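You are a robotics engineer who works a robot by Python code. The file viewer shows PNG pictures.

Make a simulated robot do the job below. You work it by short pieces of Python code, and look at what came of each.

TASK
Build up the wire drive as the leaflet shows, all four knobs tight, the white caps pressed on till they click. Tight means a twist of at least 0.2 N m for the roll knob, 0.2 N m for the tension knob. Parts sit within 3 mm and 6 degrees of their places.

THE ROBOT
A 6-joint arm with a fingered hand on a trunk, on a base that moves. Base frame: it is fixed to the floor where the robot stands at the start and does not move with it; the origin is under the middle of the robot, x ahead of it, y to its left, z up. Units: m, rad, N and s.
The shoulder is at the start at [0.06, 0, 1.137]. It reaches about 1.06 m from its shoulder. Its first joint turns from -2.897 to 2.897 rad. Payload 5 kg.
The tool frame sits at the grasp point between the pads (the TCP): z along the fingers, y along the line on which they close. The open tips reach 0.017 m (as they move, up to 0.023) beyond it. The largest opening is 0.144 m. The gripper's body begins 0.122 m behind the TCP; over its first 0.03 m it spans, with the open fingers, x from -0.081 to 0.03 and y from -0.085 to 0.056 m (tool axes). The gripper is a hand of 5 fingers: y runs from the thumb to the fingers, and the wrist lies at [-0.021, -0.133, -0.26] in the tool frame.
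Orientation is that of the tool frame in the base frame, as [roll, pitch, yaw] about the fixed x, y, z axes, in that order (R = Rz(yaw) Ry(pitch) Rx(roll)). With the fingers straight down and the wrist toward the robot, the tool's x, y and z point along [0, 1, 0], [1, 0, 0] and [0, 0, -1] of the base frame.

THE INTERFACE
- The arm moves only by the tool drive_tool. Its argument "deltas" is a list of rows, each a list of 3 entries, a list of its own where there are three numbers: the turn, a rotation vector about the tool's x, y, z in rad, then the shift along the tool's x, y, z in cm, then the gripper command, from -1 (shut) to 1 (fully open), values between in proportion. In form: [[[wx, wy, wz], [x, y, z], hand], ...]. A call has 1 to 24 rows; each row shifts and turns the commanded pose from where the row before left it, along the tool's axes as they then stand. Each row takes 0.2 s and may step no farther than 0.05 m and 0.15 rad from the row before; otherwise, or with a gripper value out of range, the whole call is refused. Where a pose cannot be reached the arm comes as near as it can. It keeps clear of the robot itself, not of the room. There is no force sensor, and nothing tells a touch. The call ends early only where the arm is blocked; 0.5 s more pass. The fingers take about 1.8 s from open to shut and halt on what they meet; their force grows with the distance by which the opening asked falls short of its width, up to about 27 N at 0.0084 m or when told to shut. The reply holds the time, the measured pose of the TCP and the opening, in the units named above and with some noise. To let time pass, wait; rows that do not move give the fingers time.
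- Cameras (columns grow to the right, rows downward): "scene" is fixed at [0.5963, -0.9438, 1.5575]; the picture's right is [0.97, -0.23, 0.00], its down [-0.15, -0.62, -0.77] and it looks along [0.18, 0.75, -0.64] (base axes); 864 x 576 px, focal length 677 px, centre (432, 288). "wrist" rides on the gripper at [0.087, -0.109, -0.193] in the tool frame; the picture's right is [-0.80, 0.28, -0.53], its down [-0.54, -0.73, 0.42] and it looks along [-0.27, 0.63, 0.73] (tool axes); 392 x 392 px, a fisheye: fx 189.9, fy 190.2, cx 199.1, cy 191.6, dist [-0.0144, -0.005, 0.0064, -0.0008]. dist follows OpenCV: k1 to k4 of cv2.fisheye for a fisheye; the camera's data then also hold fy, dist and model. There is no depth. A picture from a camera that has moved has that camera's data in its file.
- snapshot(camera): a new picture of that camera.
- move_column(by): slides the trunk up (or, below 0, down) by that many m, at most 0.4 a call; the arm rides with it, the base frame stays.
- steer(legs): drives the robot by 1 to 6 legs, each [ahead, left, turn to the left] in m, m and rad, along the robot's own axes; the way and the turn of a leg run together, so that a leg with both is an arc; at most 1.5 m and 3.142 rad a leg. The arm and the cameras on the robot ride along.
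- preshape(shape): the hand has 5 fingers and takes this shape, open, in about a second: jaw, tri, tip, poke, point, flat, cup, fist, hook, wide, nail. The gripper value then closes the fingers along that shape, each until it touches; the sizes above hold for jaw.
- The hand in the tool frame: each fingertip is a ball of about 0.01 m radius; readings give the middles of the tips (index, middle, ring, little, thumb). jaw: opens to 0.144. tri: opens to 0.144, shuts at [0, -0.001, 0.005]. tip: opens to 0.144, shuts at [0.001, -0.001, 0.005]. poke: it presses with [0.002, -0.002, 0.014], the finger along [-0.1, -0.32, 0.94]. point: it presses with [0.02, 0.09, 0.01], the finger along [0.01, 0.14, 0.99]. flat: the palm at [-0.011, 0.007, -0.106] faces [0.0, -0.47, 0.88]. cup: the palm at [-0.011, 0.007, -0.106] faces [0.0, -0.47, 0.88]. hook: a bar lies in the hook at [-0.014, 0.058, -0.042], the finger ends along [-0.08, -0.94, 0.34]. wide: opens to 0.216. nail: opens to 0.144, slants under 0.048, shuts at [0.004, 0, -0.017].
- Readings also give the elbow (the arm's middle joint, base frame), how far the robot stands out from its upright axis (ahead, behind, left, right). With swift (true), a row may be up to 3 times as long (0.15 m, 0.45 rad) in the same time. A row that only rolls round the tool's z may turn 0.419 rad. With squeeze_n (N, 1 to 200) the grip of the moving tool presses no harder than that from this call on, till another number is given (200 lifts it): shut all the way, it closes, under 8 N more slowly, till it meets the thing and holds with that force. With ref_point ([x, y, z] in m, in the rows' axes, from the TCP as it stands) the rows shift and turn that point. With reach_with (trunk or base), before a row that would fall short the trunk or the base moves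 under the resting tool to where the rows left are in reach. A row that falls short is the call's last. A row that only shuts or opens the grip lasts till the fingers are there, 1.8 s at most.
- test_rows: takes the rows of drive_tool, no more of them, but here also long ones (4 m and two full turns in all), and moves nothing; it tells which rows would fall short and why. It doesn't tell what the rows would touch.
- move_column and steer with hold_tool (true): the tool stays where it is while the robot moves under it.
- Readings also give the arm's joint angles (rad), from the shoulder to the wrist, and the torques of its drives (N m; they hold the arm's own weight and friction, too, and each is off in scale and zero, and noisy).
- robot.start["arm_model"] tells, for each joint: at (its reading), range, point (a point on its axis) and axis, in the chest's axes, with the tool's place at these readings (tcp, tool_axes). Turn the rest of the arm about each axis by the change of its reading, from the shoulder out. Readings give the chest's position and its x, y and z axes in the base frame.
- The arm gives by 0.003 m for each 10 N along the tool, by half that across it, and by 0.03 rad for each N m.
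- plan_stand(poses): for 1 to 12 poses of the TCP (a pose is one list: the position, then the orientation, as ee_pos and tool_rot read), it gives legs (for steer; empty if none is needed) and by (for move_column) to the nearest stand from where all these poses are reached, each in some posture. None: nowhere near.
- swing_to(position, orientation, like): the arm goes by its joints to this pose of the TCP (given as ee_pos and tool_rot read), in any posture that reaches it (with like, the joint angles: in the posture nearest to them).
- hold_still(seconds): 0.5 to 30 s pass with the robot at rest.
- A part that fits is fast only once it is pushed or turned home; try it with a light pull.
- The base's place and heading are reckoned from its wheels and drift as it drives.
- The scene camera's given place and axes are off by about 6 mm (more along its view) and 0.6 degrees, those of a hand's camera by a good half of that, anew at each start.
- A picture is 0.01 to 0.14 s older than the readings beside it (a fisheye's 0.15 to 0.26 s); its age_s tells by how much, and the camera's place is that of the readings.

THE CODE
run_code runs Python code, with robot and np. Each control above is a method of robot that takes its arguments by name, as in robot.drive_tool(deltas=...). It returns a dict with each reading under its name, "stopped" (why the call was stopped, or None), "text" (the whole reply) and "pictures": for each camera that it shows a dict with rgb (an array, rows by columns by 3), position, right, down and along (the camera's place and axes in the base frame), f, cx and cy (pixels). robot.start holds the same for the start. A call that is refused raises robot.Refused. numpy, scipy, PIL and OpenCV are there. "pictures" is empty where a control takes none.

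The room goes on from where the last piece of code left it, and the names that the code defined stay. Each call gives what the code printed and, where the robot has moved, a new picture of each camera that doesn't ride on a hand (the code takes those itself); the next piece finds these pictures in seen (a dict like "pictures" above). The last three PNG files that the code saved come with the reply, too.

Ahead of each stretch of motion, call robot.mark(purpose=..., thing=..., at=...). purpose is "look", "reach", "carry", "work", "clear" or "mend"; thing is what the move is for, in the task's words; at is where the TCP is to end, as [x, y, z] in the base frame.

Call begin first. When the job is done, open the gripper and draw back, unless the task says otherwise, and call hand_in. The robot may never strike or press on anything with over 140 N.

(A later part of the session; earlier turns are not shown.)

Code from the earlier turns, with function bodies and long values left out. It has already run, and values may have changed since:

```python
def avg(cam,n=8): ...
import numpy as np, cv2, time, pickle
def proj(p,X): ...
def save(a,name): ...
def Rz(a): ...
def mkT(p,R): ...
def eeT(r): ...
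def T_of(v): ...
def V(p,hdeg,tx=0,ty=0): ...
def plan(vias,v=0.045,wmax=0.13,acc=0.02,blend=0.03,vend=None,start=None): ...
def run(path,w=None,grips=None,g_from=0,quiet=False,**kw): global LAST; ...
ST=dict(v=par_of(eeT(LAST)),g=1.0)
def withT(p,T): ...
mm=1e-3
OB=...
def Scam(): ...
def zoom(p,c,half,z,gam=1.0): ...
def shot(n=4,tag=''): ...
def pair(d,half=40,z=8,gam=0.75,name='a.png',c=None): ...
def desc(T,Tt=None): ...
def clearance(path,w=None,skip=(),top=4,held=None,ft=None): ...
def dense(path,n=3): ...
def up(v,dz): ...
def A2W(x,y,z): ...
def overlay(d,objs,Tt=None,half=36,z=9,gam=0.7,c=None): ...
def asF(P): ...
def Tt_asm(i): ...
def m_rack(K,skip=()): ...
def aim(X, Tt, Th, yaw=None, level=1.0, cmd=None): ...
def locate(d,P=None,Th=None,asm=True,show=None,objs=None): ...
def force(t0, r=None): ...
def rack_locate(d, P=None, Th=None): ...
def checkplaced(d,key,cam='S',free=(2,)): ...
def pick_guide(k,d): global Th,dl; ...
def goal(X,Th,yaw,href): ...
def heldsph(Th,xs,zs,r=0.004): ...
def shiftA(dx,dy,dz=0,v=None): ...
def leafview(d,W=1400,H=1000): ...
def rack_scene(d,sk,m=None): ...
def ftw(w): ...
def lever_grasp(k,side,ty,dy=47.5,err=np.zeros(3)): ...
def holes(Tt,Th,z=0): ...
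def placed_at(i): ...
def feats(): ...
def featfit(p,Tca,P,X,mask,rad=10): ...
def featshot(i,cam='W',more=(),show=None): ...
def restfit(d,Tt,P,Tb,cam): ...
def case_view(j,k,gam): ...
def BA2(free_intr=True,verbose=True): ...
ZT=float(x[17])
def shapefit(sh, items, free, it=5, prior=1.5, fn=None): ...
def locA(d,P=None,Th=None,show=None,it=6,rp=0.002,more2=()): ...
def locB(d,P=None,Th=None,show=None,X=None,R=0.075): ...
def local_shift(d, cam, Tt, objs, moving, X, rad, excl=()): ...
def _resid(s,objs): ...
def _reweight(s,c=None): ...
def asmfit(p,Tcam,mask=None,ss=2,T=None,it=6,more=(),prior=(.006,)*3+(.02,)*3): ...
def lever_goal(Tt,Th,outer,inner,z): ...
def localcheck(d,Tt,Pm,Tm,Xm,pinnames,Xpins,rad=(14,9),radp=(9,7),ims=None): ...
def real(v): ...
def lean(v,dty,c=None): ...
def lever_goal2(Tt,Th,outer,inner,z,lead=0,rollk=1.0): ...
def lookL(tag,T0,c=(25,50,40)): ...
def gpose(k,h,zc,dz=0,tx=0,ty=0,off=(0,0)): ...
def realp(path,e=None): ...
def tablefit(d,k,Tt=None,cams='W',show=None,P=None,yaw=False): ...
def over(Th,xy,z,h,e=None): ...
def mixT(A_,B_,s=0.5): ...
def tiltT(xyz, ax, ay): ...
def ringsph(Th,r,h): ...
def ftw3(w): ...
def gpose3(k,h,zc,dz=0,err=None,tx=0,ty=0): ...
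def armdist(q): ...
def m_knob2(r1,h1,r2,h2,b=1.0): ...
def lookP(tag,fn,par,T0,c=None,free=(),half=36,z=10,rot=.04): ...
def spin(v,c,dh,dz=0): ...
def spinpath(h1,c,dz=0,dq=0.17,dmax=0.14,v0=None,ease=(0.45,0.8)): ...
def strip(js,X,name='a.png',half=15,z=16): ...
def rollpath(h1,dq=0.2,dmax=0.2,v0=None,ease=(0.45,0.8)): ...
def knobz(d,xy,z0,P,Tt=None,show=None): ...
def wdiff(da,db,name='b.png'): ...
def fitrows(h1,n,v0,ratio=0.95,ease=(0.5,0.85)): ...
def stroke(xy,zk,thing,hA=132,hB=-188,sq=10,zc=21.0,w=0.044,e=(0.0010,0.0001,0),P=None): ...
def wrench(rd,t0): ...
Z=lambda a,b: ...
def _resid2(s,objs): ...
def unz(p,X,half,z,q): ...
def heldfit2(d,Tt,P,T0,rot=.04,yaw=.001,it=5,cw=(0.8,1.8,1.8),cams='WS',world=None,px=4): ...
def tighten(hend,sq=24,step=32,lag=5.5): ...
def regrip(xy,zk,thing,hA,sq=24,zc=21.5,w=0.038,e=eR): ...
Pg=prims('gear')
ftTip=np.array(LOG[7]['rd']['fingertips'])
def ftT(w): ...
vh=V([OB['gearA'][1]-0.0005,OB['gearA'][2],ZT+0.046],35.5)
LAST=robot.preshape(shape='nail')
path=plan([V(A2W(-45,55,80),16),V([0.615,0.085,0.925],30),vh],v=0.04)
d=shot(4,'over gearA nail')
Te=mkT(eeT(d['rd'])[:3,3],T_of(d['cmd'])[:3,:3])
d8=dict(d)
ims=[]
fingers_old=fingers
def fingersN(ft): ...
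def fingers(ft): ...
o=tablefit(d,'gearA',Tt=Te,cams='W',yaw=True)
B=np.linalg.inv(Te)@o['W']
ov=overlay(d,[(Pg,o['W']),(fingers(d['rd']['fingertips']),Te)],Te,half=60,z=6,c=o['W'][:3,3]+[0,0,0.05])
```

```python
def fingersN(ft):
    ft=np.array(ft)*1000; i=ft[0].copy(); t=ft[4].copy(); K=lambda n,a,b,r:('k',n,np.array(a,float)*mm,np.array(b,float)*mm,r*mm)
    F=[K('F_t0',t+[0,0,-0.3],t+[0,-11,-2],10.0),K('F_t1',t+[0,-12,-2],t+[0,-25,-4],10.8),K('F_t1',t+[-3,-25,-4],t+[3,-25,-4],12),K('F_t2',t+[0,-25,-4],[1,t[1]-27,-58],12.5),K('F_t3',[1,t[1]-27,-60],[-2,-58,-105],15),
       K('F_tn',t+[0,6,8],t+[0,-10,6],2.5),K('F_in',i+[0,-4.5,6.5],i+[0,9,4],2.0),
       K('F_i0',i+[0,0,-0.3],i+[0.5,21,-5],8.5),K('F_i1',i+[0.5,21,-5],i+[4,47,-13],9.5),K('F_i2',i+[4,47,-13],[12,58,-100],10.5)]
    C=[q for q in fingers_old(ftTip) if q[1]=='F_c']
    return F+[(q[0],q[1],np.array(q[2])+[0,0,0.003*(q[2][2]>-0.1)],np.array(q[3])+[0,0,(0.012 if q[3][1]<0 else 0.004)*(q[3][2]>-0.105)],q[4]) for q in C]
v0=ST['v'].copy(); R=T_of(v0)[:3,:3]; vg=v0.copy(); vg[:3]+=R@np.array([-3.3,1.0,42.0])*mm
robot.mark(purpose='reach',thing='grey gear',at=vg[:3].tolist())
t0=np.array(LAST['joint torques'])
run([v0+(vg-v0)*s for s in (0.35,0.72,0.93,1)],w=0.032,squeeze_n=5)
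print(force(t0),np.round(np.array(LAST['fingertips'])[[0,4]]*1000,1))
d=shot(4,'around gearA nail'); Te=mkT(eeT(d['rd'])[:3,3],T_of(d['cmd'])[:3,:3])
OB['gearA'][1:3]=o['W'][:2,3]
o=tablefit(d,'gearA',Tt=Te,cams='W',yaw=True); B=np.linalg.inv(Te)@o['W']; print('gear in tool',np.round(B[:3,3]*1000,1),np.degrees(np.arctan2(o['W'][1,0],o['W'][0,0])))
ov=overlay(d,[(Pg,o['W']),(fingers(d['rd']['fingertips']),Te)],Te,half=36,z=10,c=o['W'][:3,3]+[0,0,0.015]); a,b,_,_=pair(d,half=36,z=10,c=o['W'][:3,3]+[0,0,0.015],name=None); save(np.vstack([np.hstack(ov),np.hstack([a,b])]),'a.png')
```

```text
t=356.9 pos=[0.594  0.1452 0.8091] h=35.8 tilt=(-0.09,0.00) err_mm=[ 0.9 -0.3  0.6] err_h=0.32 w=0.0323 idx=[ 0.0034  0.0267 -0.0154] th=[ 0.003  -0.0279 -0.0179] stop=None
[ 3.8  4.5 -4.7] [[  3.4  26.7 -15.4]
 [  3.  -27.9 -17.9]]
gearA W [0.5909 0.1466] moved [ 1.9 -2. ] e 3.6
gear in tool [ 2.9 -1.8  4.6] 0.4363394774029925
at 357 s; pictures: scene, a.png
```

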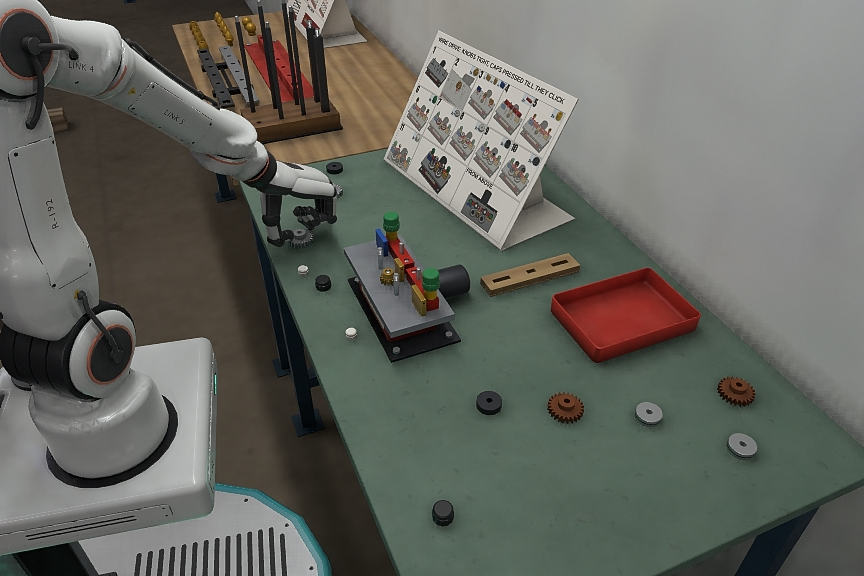

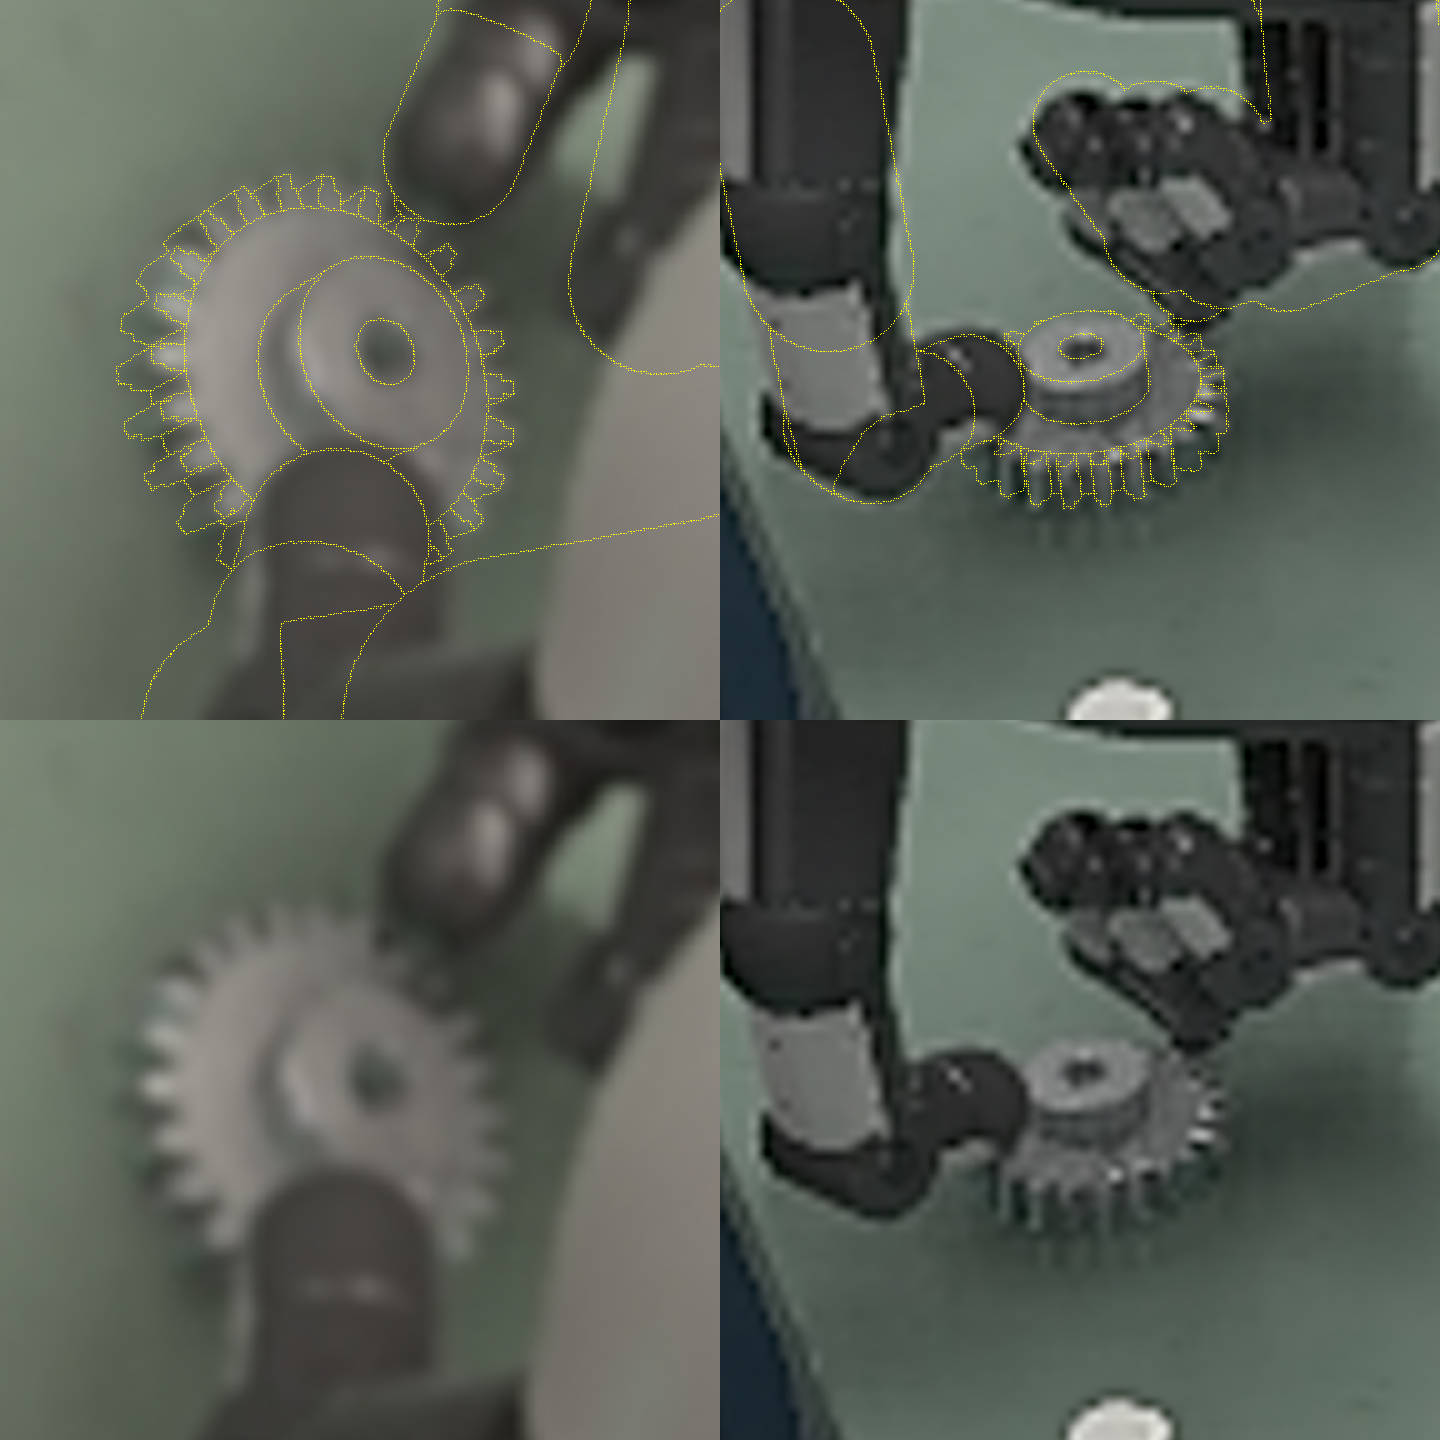

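```python
t1=np.array(LAST['joint torques'])
run([up(ST['v'],-0.0025),up(ST['v'],-0.004)],w=0.032,squeeze_n=5)
print(force(t1),np.round(np.array(LAST['fingertips'])[[0,4]]*1000,1),'z',(LAST['ee_pos'][2]-ZT)*1000)
d=shot(4,'nails on gearA'); pair(d,half=30,z=12,c=o['W'][:3,3]+[0,0,0.015]);
```

```text
t=357.5 pos=[0.5935 0.1453 0.8049] h=35.8 tilt=(-0.15,0.00) err_mm=[ 0.4 -0.2  0.4] err_h=0.32 w=0.0323 idx=[ 0.0034  0.0267 -0.0154] th=[ 0.003  -0.0279 -0.0179] stop=None
[-0.3 -0.5  1.2] [[  3.4  26.7 -15.4]
 [  3.  -27.9 -17.9]] z 0.36754917811676613
at 358 s; pictures: scene, a.png
```

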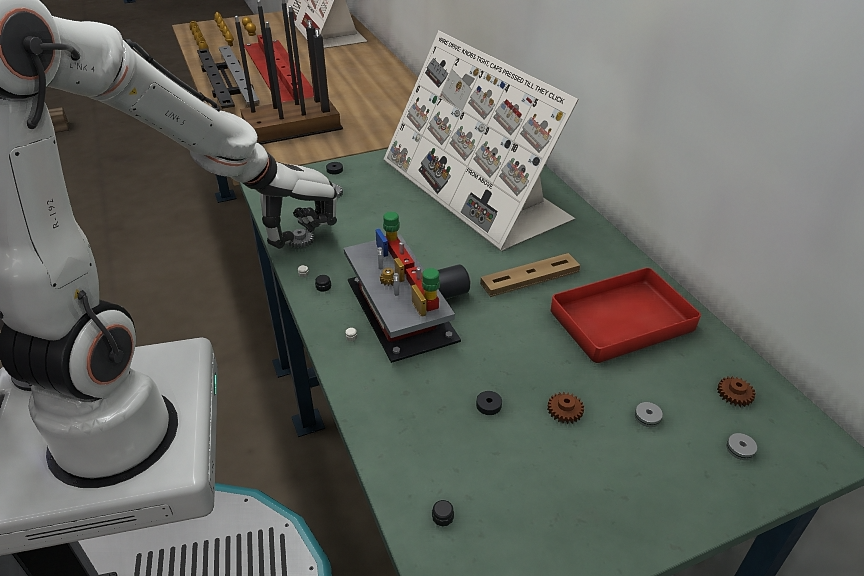

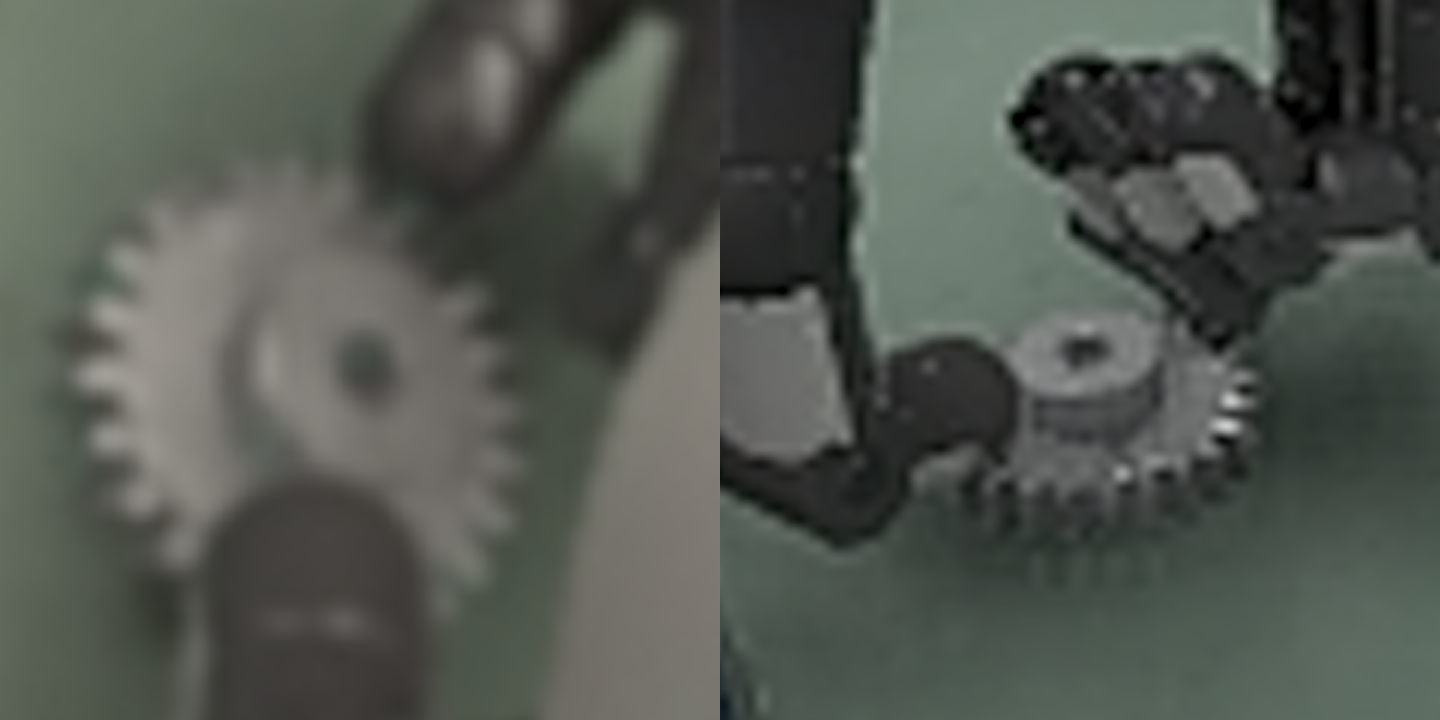

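```python
run([up(ST['v'],-0.002)],w=0.032,squeeze_n=5)
print(force(t1),np.round(np.array(LAST['fingertips'])[[0,4]]*1000,1),'z',(LAST['ee_pos'][2]-ZT)*1000)
```

```text
t=358.0 pos=[0.5951 0.146  0.8041] h=35.8 tilt=(-0.32,0.11) err_mm=[2.  0.5 1.6] err_h=0.26 w=0.0322 idx=[ 0.0024  0.0258 -0.0162] th=[ 0.003  -0.0279 -0.0179] stop=None
[-0.8 -1.3  5.3] [[  2.4  25.8 -16.2]
 [  3.  -27.9 -17.9]] z -0.43245082188314576
at 358 s; pictures: scene
```

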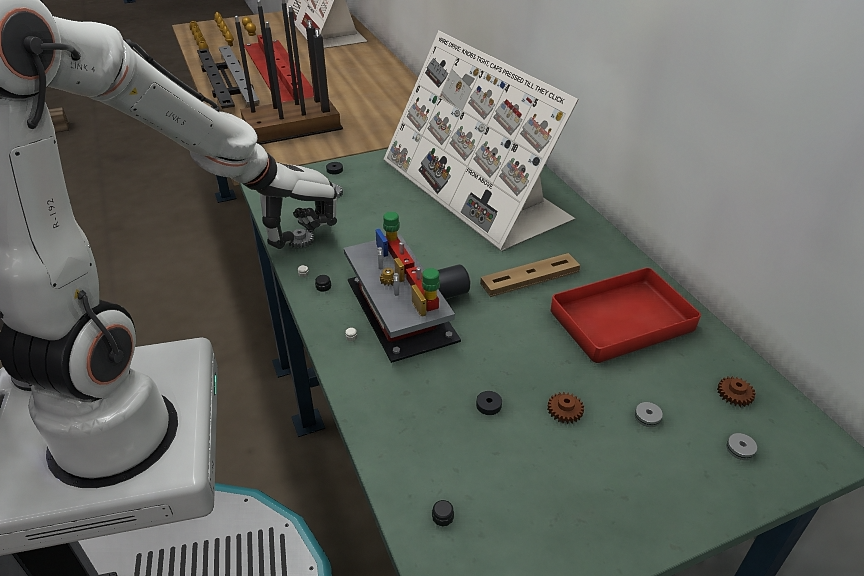

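```python
run([up(ST['v'],0.001)],w=0.030,squeeze_n=6,quiet=True)
run([ST['v'].copy()],w=0,squeeze_n=6); print(force(t1),np.round(np.array(LAST['fingertips'])[[0,4]]*1000,1))
dg=shot(4,'gearA nail gripped')
if LAST['width']>0.012:
    robot.mark(purpose='carry',thing='grey gear',at=up(ST['v'],0.016)[:3].tolist())
    run([up(ST['v'],0.004),up(ST['v'],0.010),up(ST['v'],0.016)],w=0,squeeze_n=6); print(np.round(np.array(LAST['fingertips'])[[0,4]]*1000,1))
d=shot(4,'gearA nail lifted')
a,b,_,_=pair(dg,half=30,z=12,c=o['W'][:3,3]+[0,0,0.015],name=None); a2,b2,_,_=pair(d,half=30,z=12,c=o['W'][:3,3]+[0,0,0.025],name=None); save(np.vstack([np.hstack([a,b]),np.hstack([a2,b2])]),'a.png')
```

```text
t=359.4 pos=[0.5945 0.1461 0.8042] h=35.6 tilt=(-0.32,0.11) err_mm=[1.4 0.6 0.7] err_h=0.15 w=0.0213 idx=[ 0.0038  0.0167 -0.0156] th=[ 0.0023 -0.0271 -0.0182] stop=None
[1.1 0.6 2.7] [[  3.8  16.7 -15.6]
 [  2.3 -27.1 -18.2]]
t=360.5 pos=[0.5926 0.1453 0.8181] h=35.6 tilt=(-0.21,0.06) err_mm=[-0.5 -0.2 -1.4] err_h=0.15 w=0.0106 idx=[ 0.0045  0.011  -0.0169] th=[ 0.0031 -0.0199 -0.0192] stop=None
[[  4.5  11.  -16.9]
 [  3.1 -19.9 -19.2]]
at 361 s; pictures: scene, a.png
```

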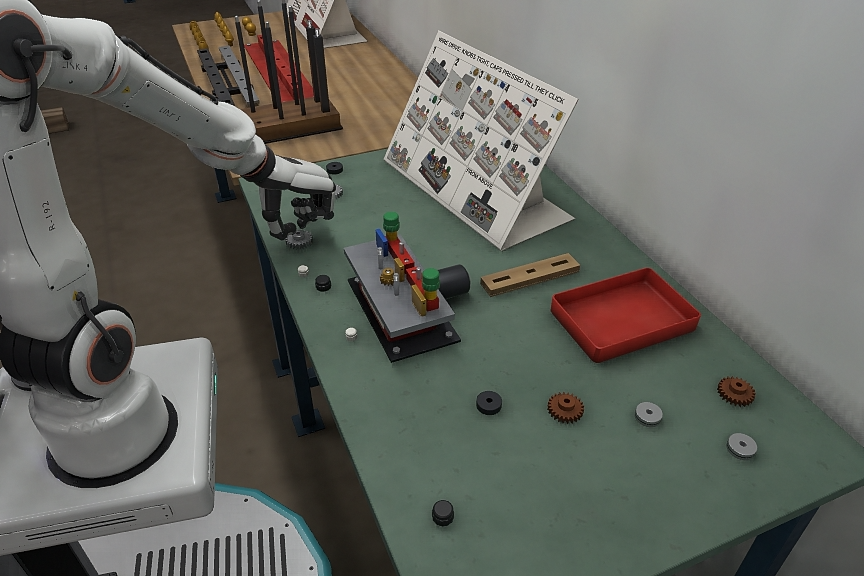

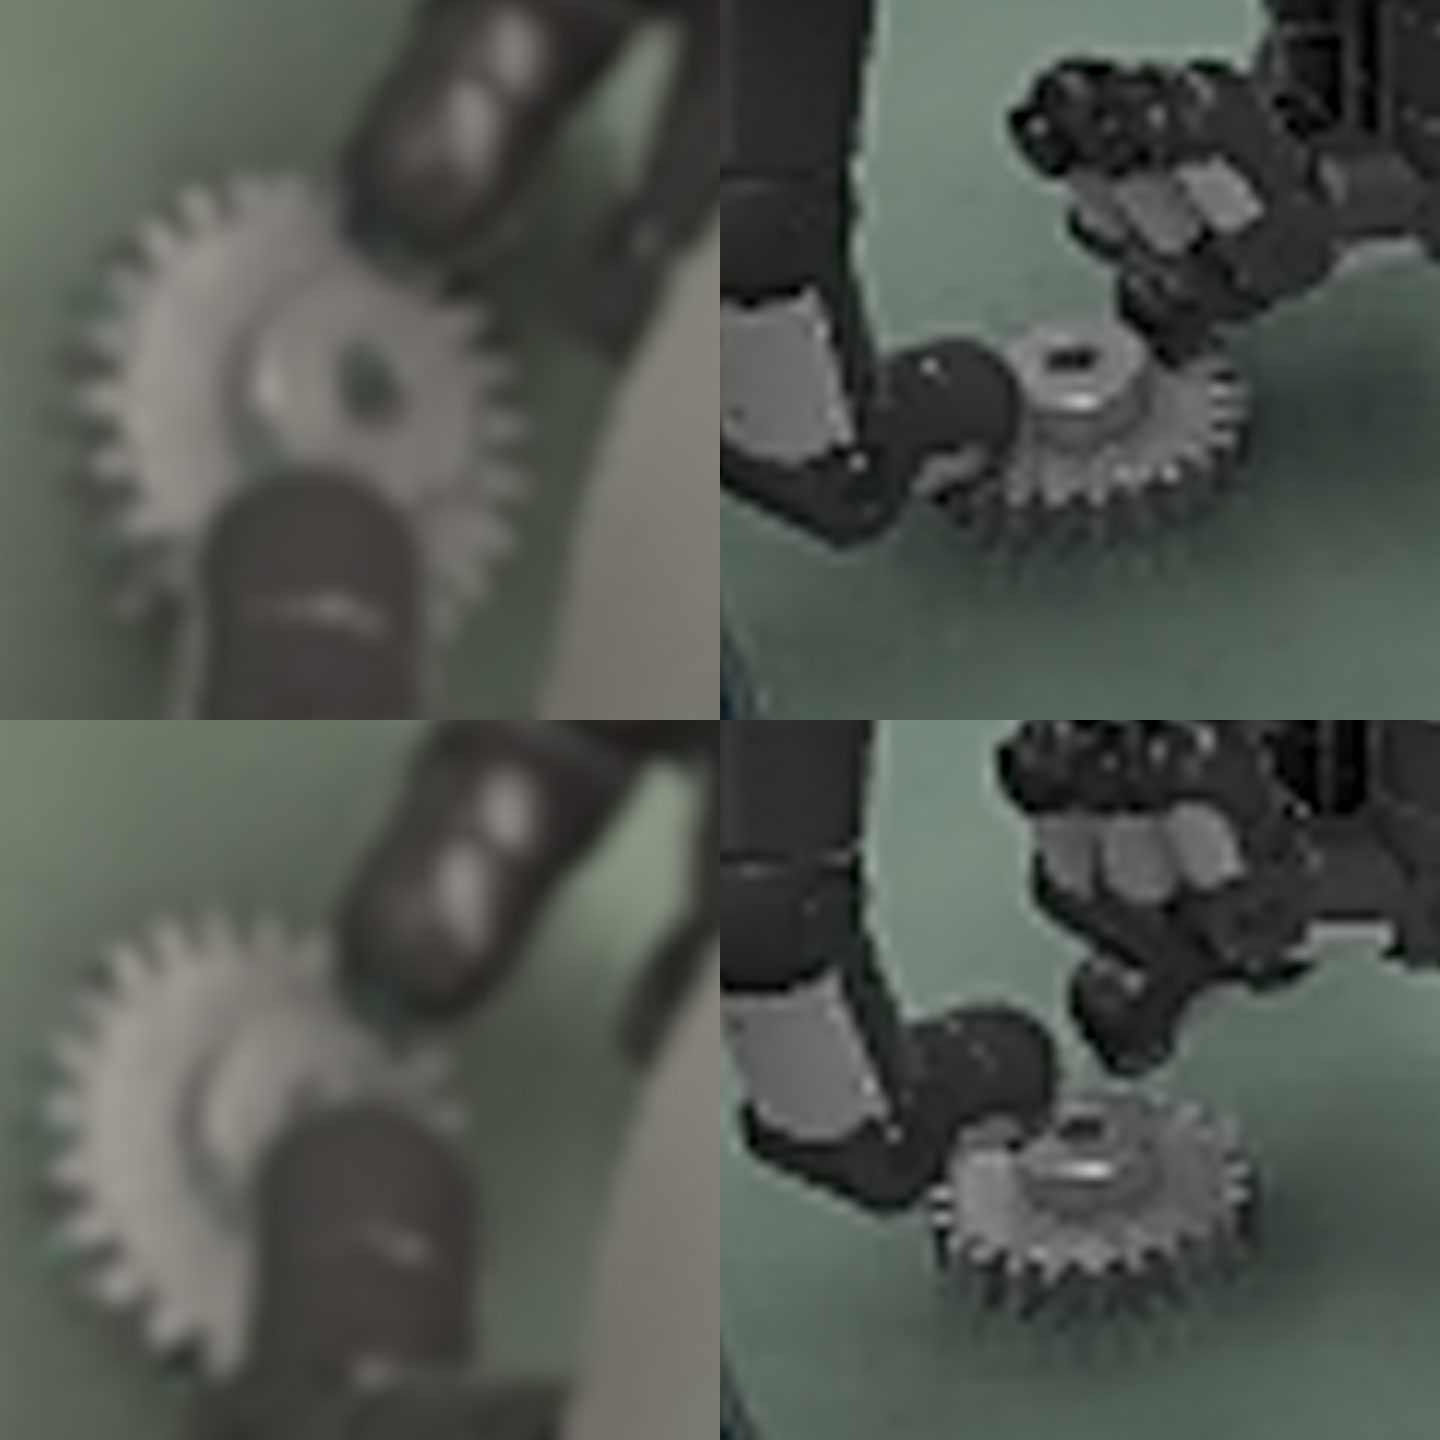

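```python
ims=[]
for dd in (dg,d):
    Te=mkT(eeT(dd['rd'])[:3,3],T_of(dd['cmd'])[:3,:3])
    T0=np.linalg.inv(Te)@mkT([0.5895,0.1455,ZT-0.001],Rz(0.01))
    Th,dz_,e,vs=heldfit2(dd,Te,Pg,T0,yaw=.1,rot=.01,world=[],px=6); print(desc(Th),dz_,e, np.round((Te@Th)[:3,3]-[0,0,ZT],4))
    ims.append(np.hstack(overlay(dd,[(Pg,Te@Th),(fingers(dd['rd']['fingertips']),Te)],Te,half=30,z=12,c=(Te@Th)[:3,3]+[0,0,0.015])))
save(np.vstack(ims),'a.png')
```

```text
tool xyz [ 2.85 -4.23  1.76] tilt(axis in tool x,y) [-0.7 -0.7] yaw -33.9 0.4858613325216971 3.0477652549743652 [ 0.5894  0.146  -0.0021]
tool xyz [ 1.95 -2.77 17.02] tilt(axis in tool x,y) [-0.4 -1.3] yaw -39.2 -0.9693306758031391 3.315948009490967 [ 0.5892  0.1453 -0.0035]
at 361 s; pictures: a.png
```

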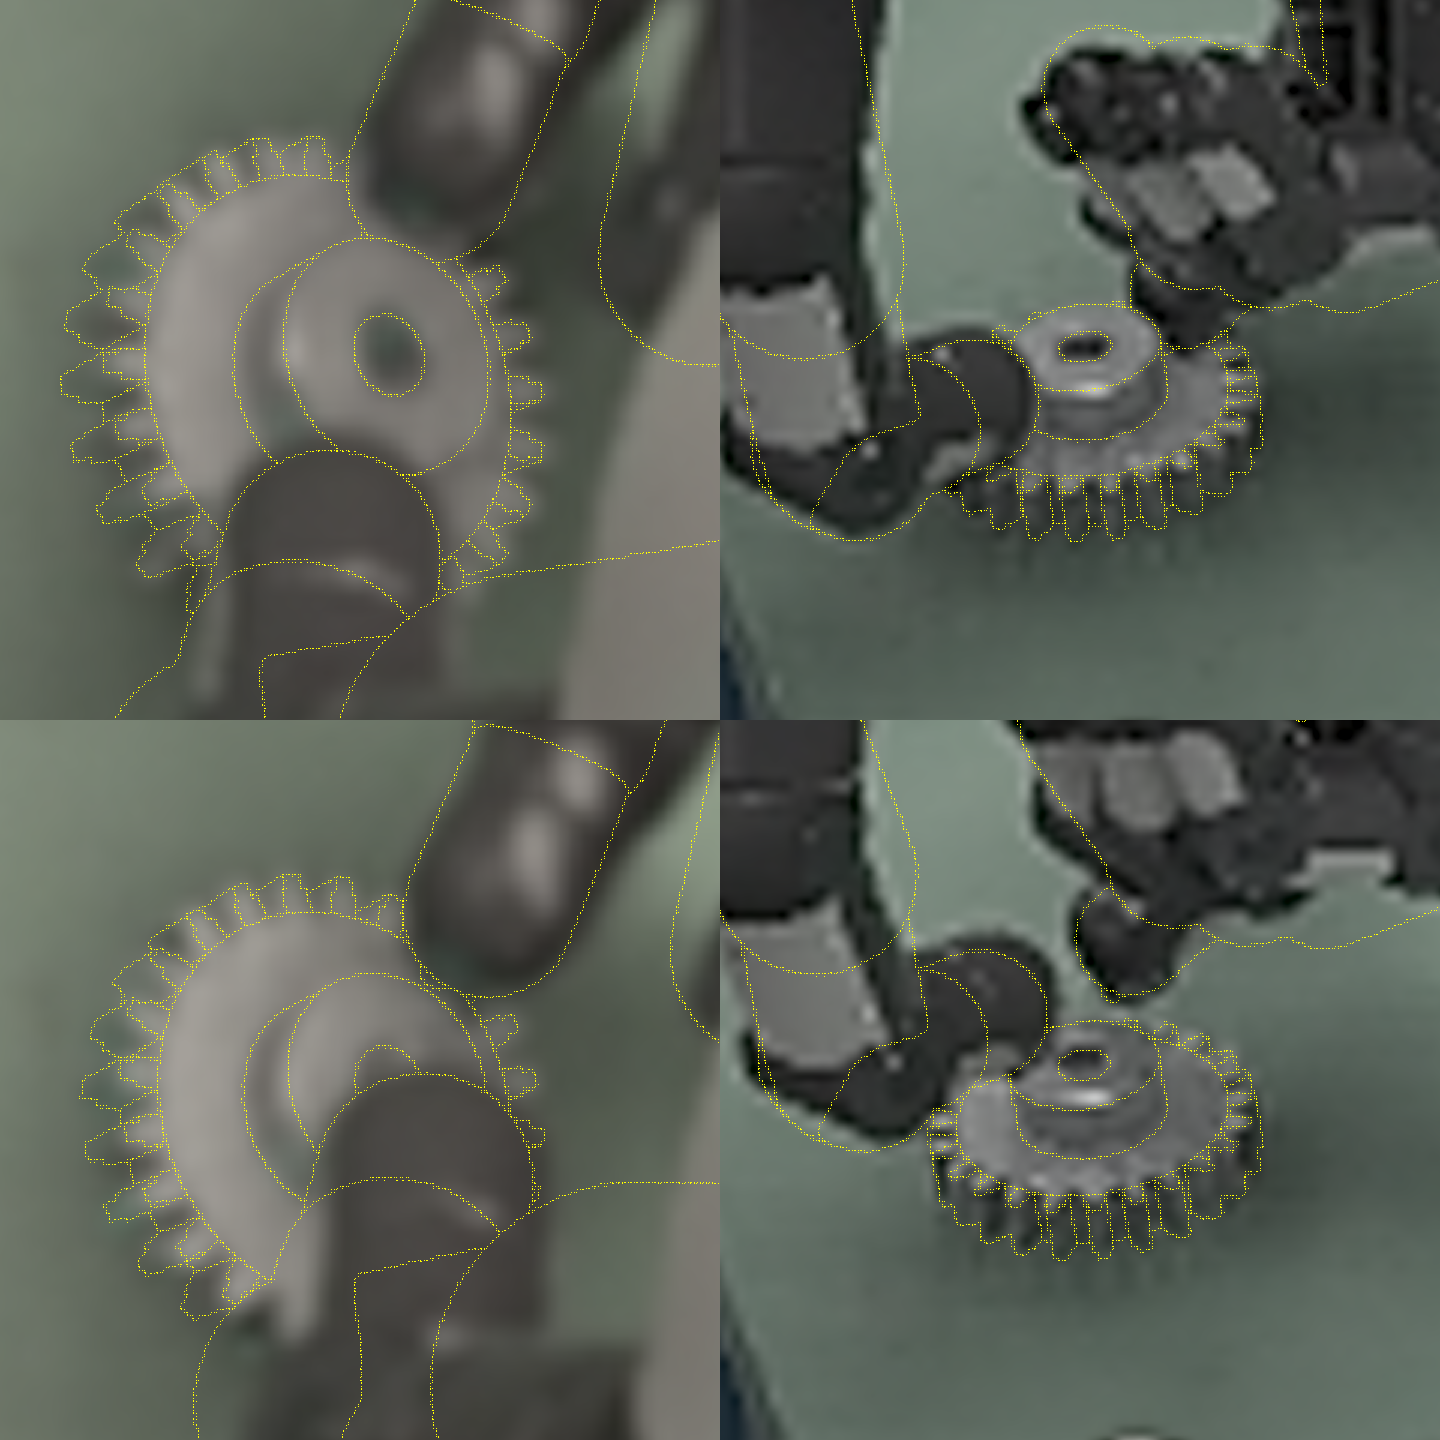

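```python
v0=ST['v'].copy(); R=T_of(v0)[:3,:3]
Xg=np.array([0.5893,0.1457]); print(np.round(dg['cmd'],4),np.round(dg['rd']['ee_pos'],4))
vg=v0.copy(); vg[:2]=Xg-(R@np.array([3.0,-2.0,0])*mm)[:2]-np.array([0.0006,-0.0002]); vg[2]=ZT+0.0004
robot.mark(purpose='mend',thing='grey gear',at=vg[:3].tolist())
run([v0,v0+(vg-v0)*0.25,v0+(vg-v0)*0.75,vg],w=0.032,squeeze_n=12); t1=np.array(LAST['joint torques']); print('z',(LAST['ee_pos'][2]-ZT)*1000)
run([vg],w=0,squeeze_n=12); print(force(t1),np.round(np.array(LAST['fingertips'])[[0,4]]*1000,1))
LAST=robot.hold_still(seconds=0.6); print(LAST['width'],force(t1),np.round(np.array(LAST['fingertips'])[[0,4]]*1000,1),(LAST['ee_pos'][2]-ZT)*1000)
dg=shot(4,'gearA nail gripped 2'); pair(dg,half=30,z=12,c=np.r_[Xg,ZT+0.015]);
```

```text
[0.5931 0.1455 0.8035 0.6196 0.     0.    ] [0.5945 0.1461 0.8042]
t=362.4 pos=[0.5931 0.1455 0.8051] h=35.8 tilt=(-0.21,0.06) err_mm=[1.  0.9 0.2] err_h=0.26 w=0.0319 idx=[ 0.0036  0.026  -0.0157] th=[ 0.0032 -0.0276 -0.0176] stop=None
z 0.5675491781168551
t=363.3 pos=[0.5927 0.145  0.8047] h=35.8 tilt=(-0.21,0.06) err_mm=[ 0.6  0.4 -0.2] err_h=0.26 w=0.0241 idx=[ 0.0041  0.0197 -0.0177] th=[ 0.0031 -0.0239 -0.0192] stop=None
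[-1.1 -0.8 -0.4] [[  4.1  19.7 -17.7]
 [  3.1 -23.9 -19.2]]
0.0172 [-1.1 -0.7  1.2] [[  3.6  16.8 -16.5]
 [  3.2 -22.  -17.6]] 0.26754917811677714
at 364 s; pictures: scene, a.png
```

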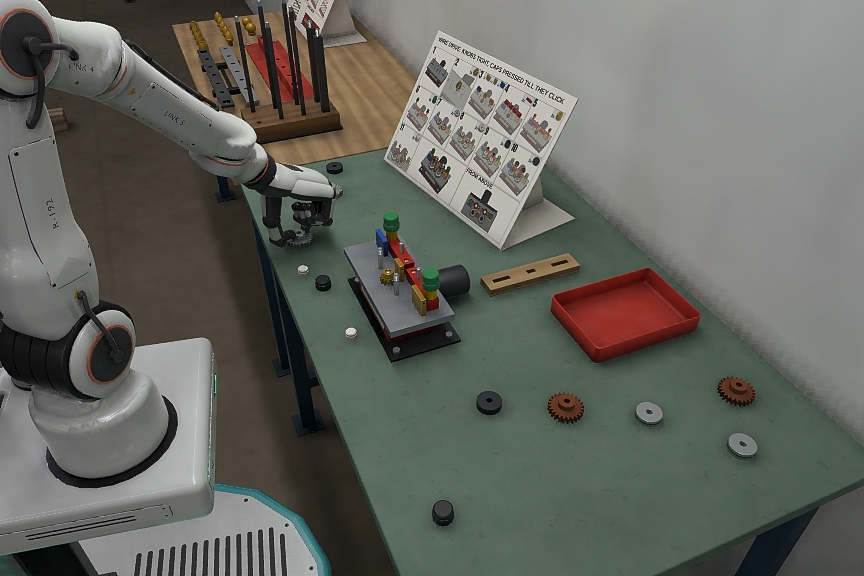

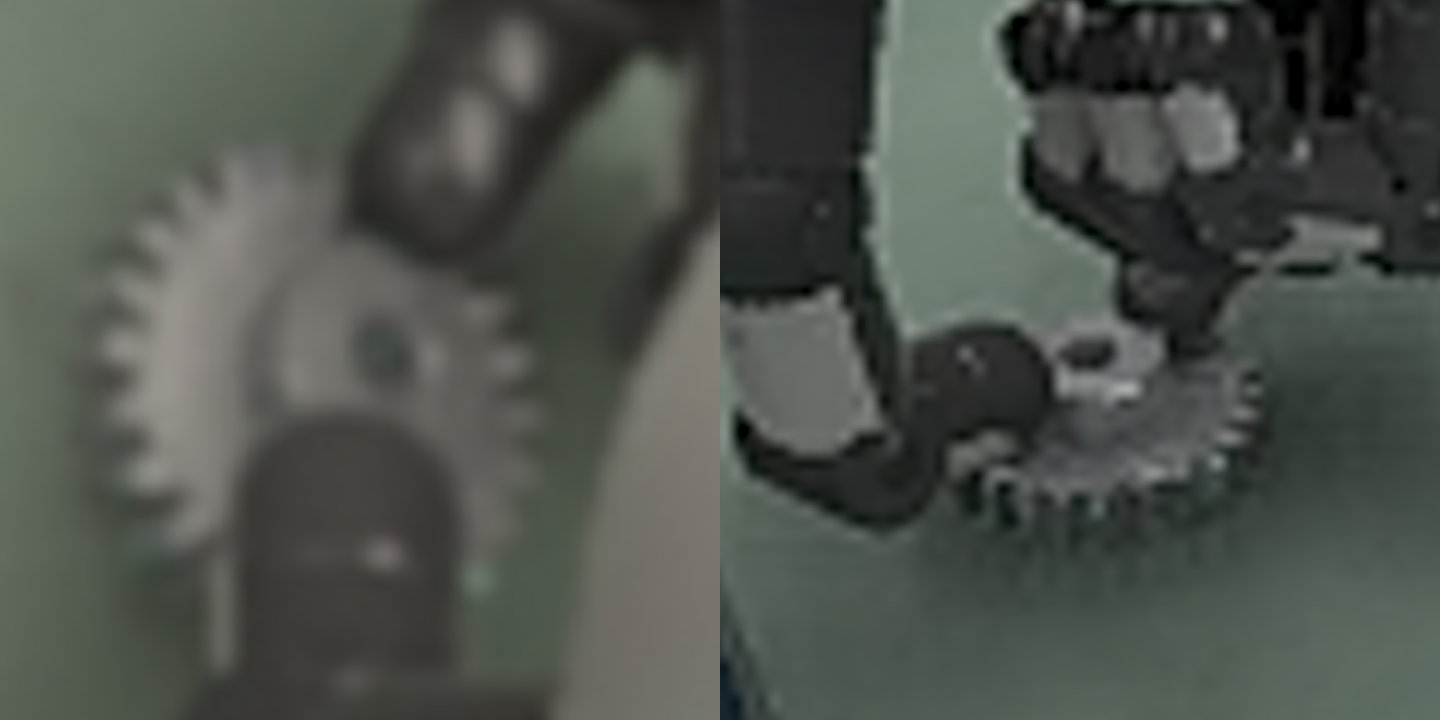

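```python
robot.mark(purpose='carry',thing='grey gear',at=up(ST['v'],0.016)[:3].tolist())
run([up(ST['v'],0.001),up(ST['v'],0.004),up(ST['v'],0.010),up(ST['v'],0.016)],w=0,squeeze_n=12); print(np.round(np.array(LAST['fingertips'])[[0,4]]*1000,1))
d=shot(4,'gearA nail lifted 2')
pair(d,half=30,z=12,c=np.r_[Xg,ZT+0.03]);
```

```text
t=365.3 pos=[0.5918 0.144  0.8208] h=35.6 tilt=(-0.21,0.06) err_mm=[-0.3 -0.6 -0.1] err_h=0.15 w=0.0143 idx=[ 0.0031  0.0155 -0.0159] th=[ 0.0034 -0.0214 -0.018 ] stop=None
[[  3.1  15.5 -15.9]
 [  3.4 -21.4 -18. ]]
at 365 s; pictures: scene, a.png
```

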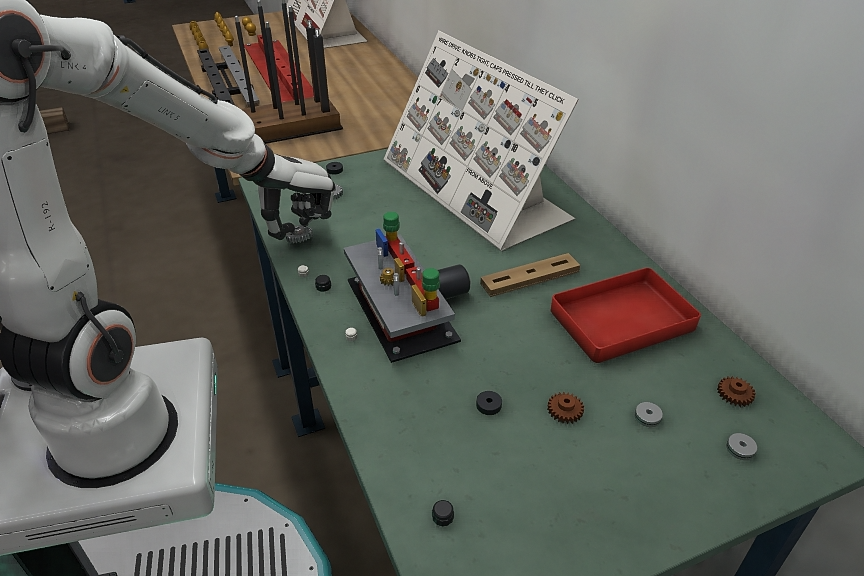

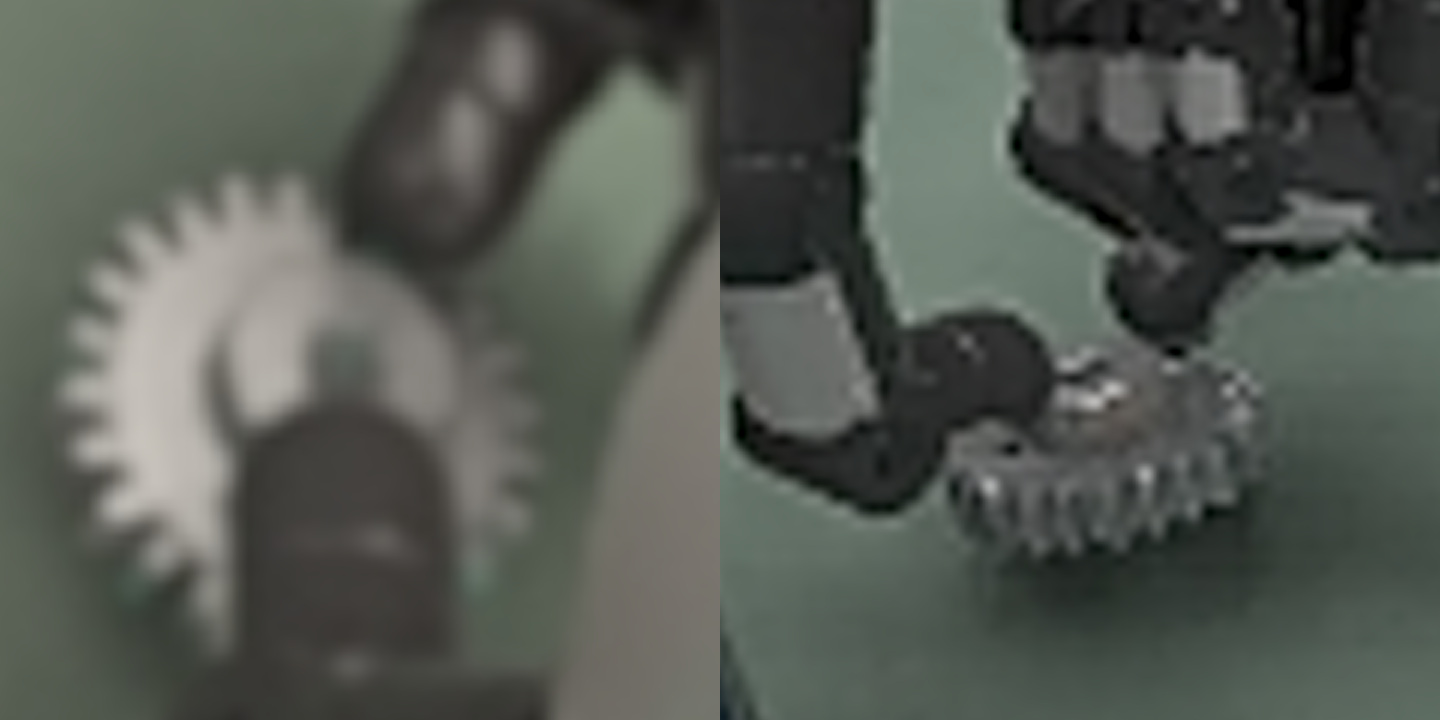

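```python
Te=mkT(eeT(d['rd'])[:3,3],T_of(d['cmd'])[:3,:3]); best=[]
for ax,ay in ((12,0),(12,-8),(0,-10)):
  for yw in (-39,-32):
    T0=tiltT((0,-2,7),ax,ay)@mkT([0,0,0],Rz(np.radians(yw)))
    Th,dz_,e,vs=heldfit2(d,Te,Pg,T0,rot=.15,yaw=.1,world=[],px=6); print(desc(Th),round(dz_,2),round(e,2)); best.append((e,Th,vs))
e,Th,vs=min(best,key=lambda a:a[0])
ov=overlay(d,[(Pg,Te@Th),(fingers(d['rd']['fingertips']),Te)],Te,half=30,z=12,c=(Te@Th)[:3,3]+[0,0,0.015]); save(np.hstack(ov),'a.png')
```

```text
tool xyz [-0.9  -1.25  7.9 ] tilt(axis in tool x,y) [12.9  0.5] yaw -36.3 -0.45 3.52
tool xyz [-0.94 -1.31  7.95] tilt(axis in tool x,y) [12.7  0.7] yaw -36.5 -0.56 3.54
tool xyz [-0.8  -1.31  7.92] tilt(axis in tool x,y) [12.3  0.4] yaw -36.2 -0.63 3.48
tool xyz [ 0.04 -2.63  6.79] tilt(axis in tool x,y) [11.7  0.3] yaw -29.1 0.97 4.08
tool xyz [-1.82  0.78  8.86] tilt(axis in tool x,y) [  5.6 -13.3] yaw -40.2 0.55 4.46
tool xyz [-0.69 -0.25 11.09] tilt(axis in tool x,y) [ 8.4 -1.7] yaw -35.7 0.67 3.91
at 365 s; pictures: a.png
```

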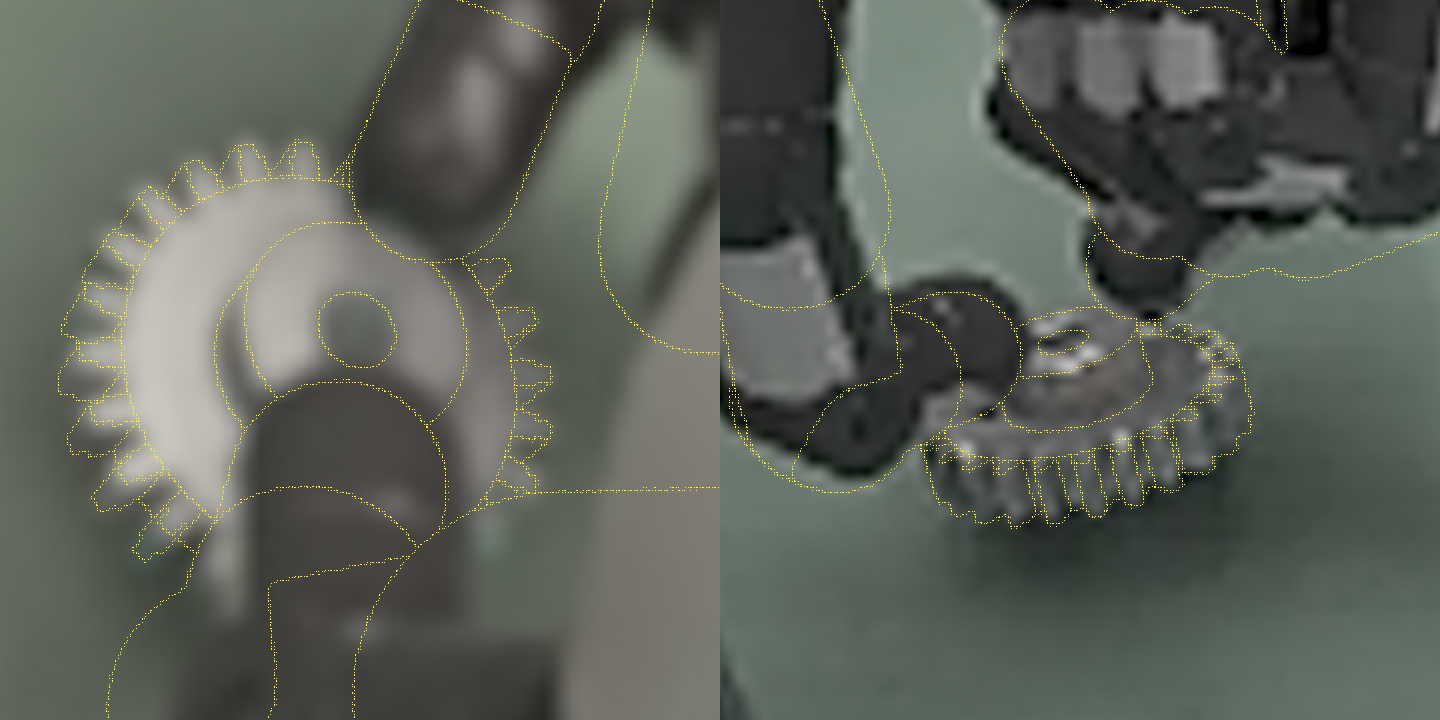

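```python
dA=d; ThA=Th
LAST=robot.hold_still(seconds=2.0); print(LAST['width'],np.round(np.array(LAST['fingertips'])[[0,4]]*1000,1))
d=shot(4,'gearA nail held'); Te=mkT(eeT(d['rd'])[:3,3],T_of(d['cmd'])[:3,:3])
Th,dz_,e,vs=heldfit2(d,Te,Pg,ThA,rot=.15,yaw=.1,world=[],px=6); print(desc(Th),round(dz_,2),round(e,2))
a,b,_,_=pair(dA,half=30,z=12,c=np.r_[Xg,ZT+0.025],name=None); a2,b2,_,_=pair(d,half=30,z=12,c=np.r_[Xg,ZT+0.025],name=None); save(np.vstack([np.hstack([a,b]),np.hstack([a2,b2])]),'a.png')
```

```text
0.0136 [[  4.9  17.2 -14.9]
 [  3.3 -21.4 -17.7]]
tool xyz [-0.74 -1.65  7.66] tilt(axis in tool x,y) [12.5  0.8] yaw -36.3 -0.57 3.75
at 367 s; pictures: scene, a.png
```

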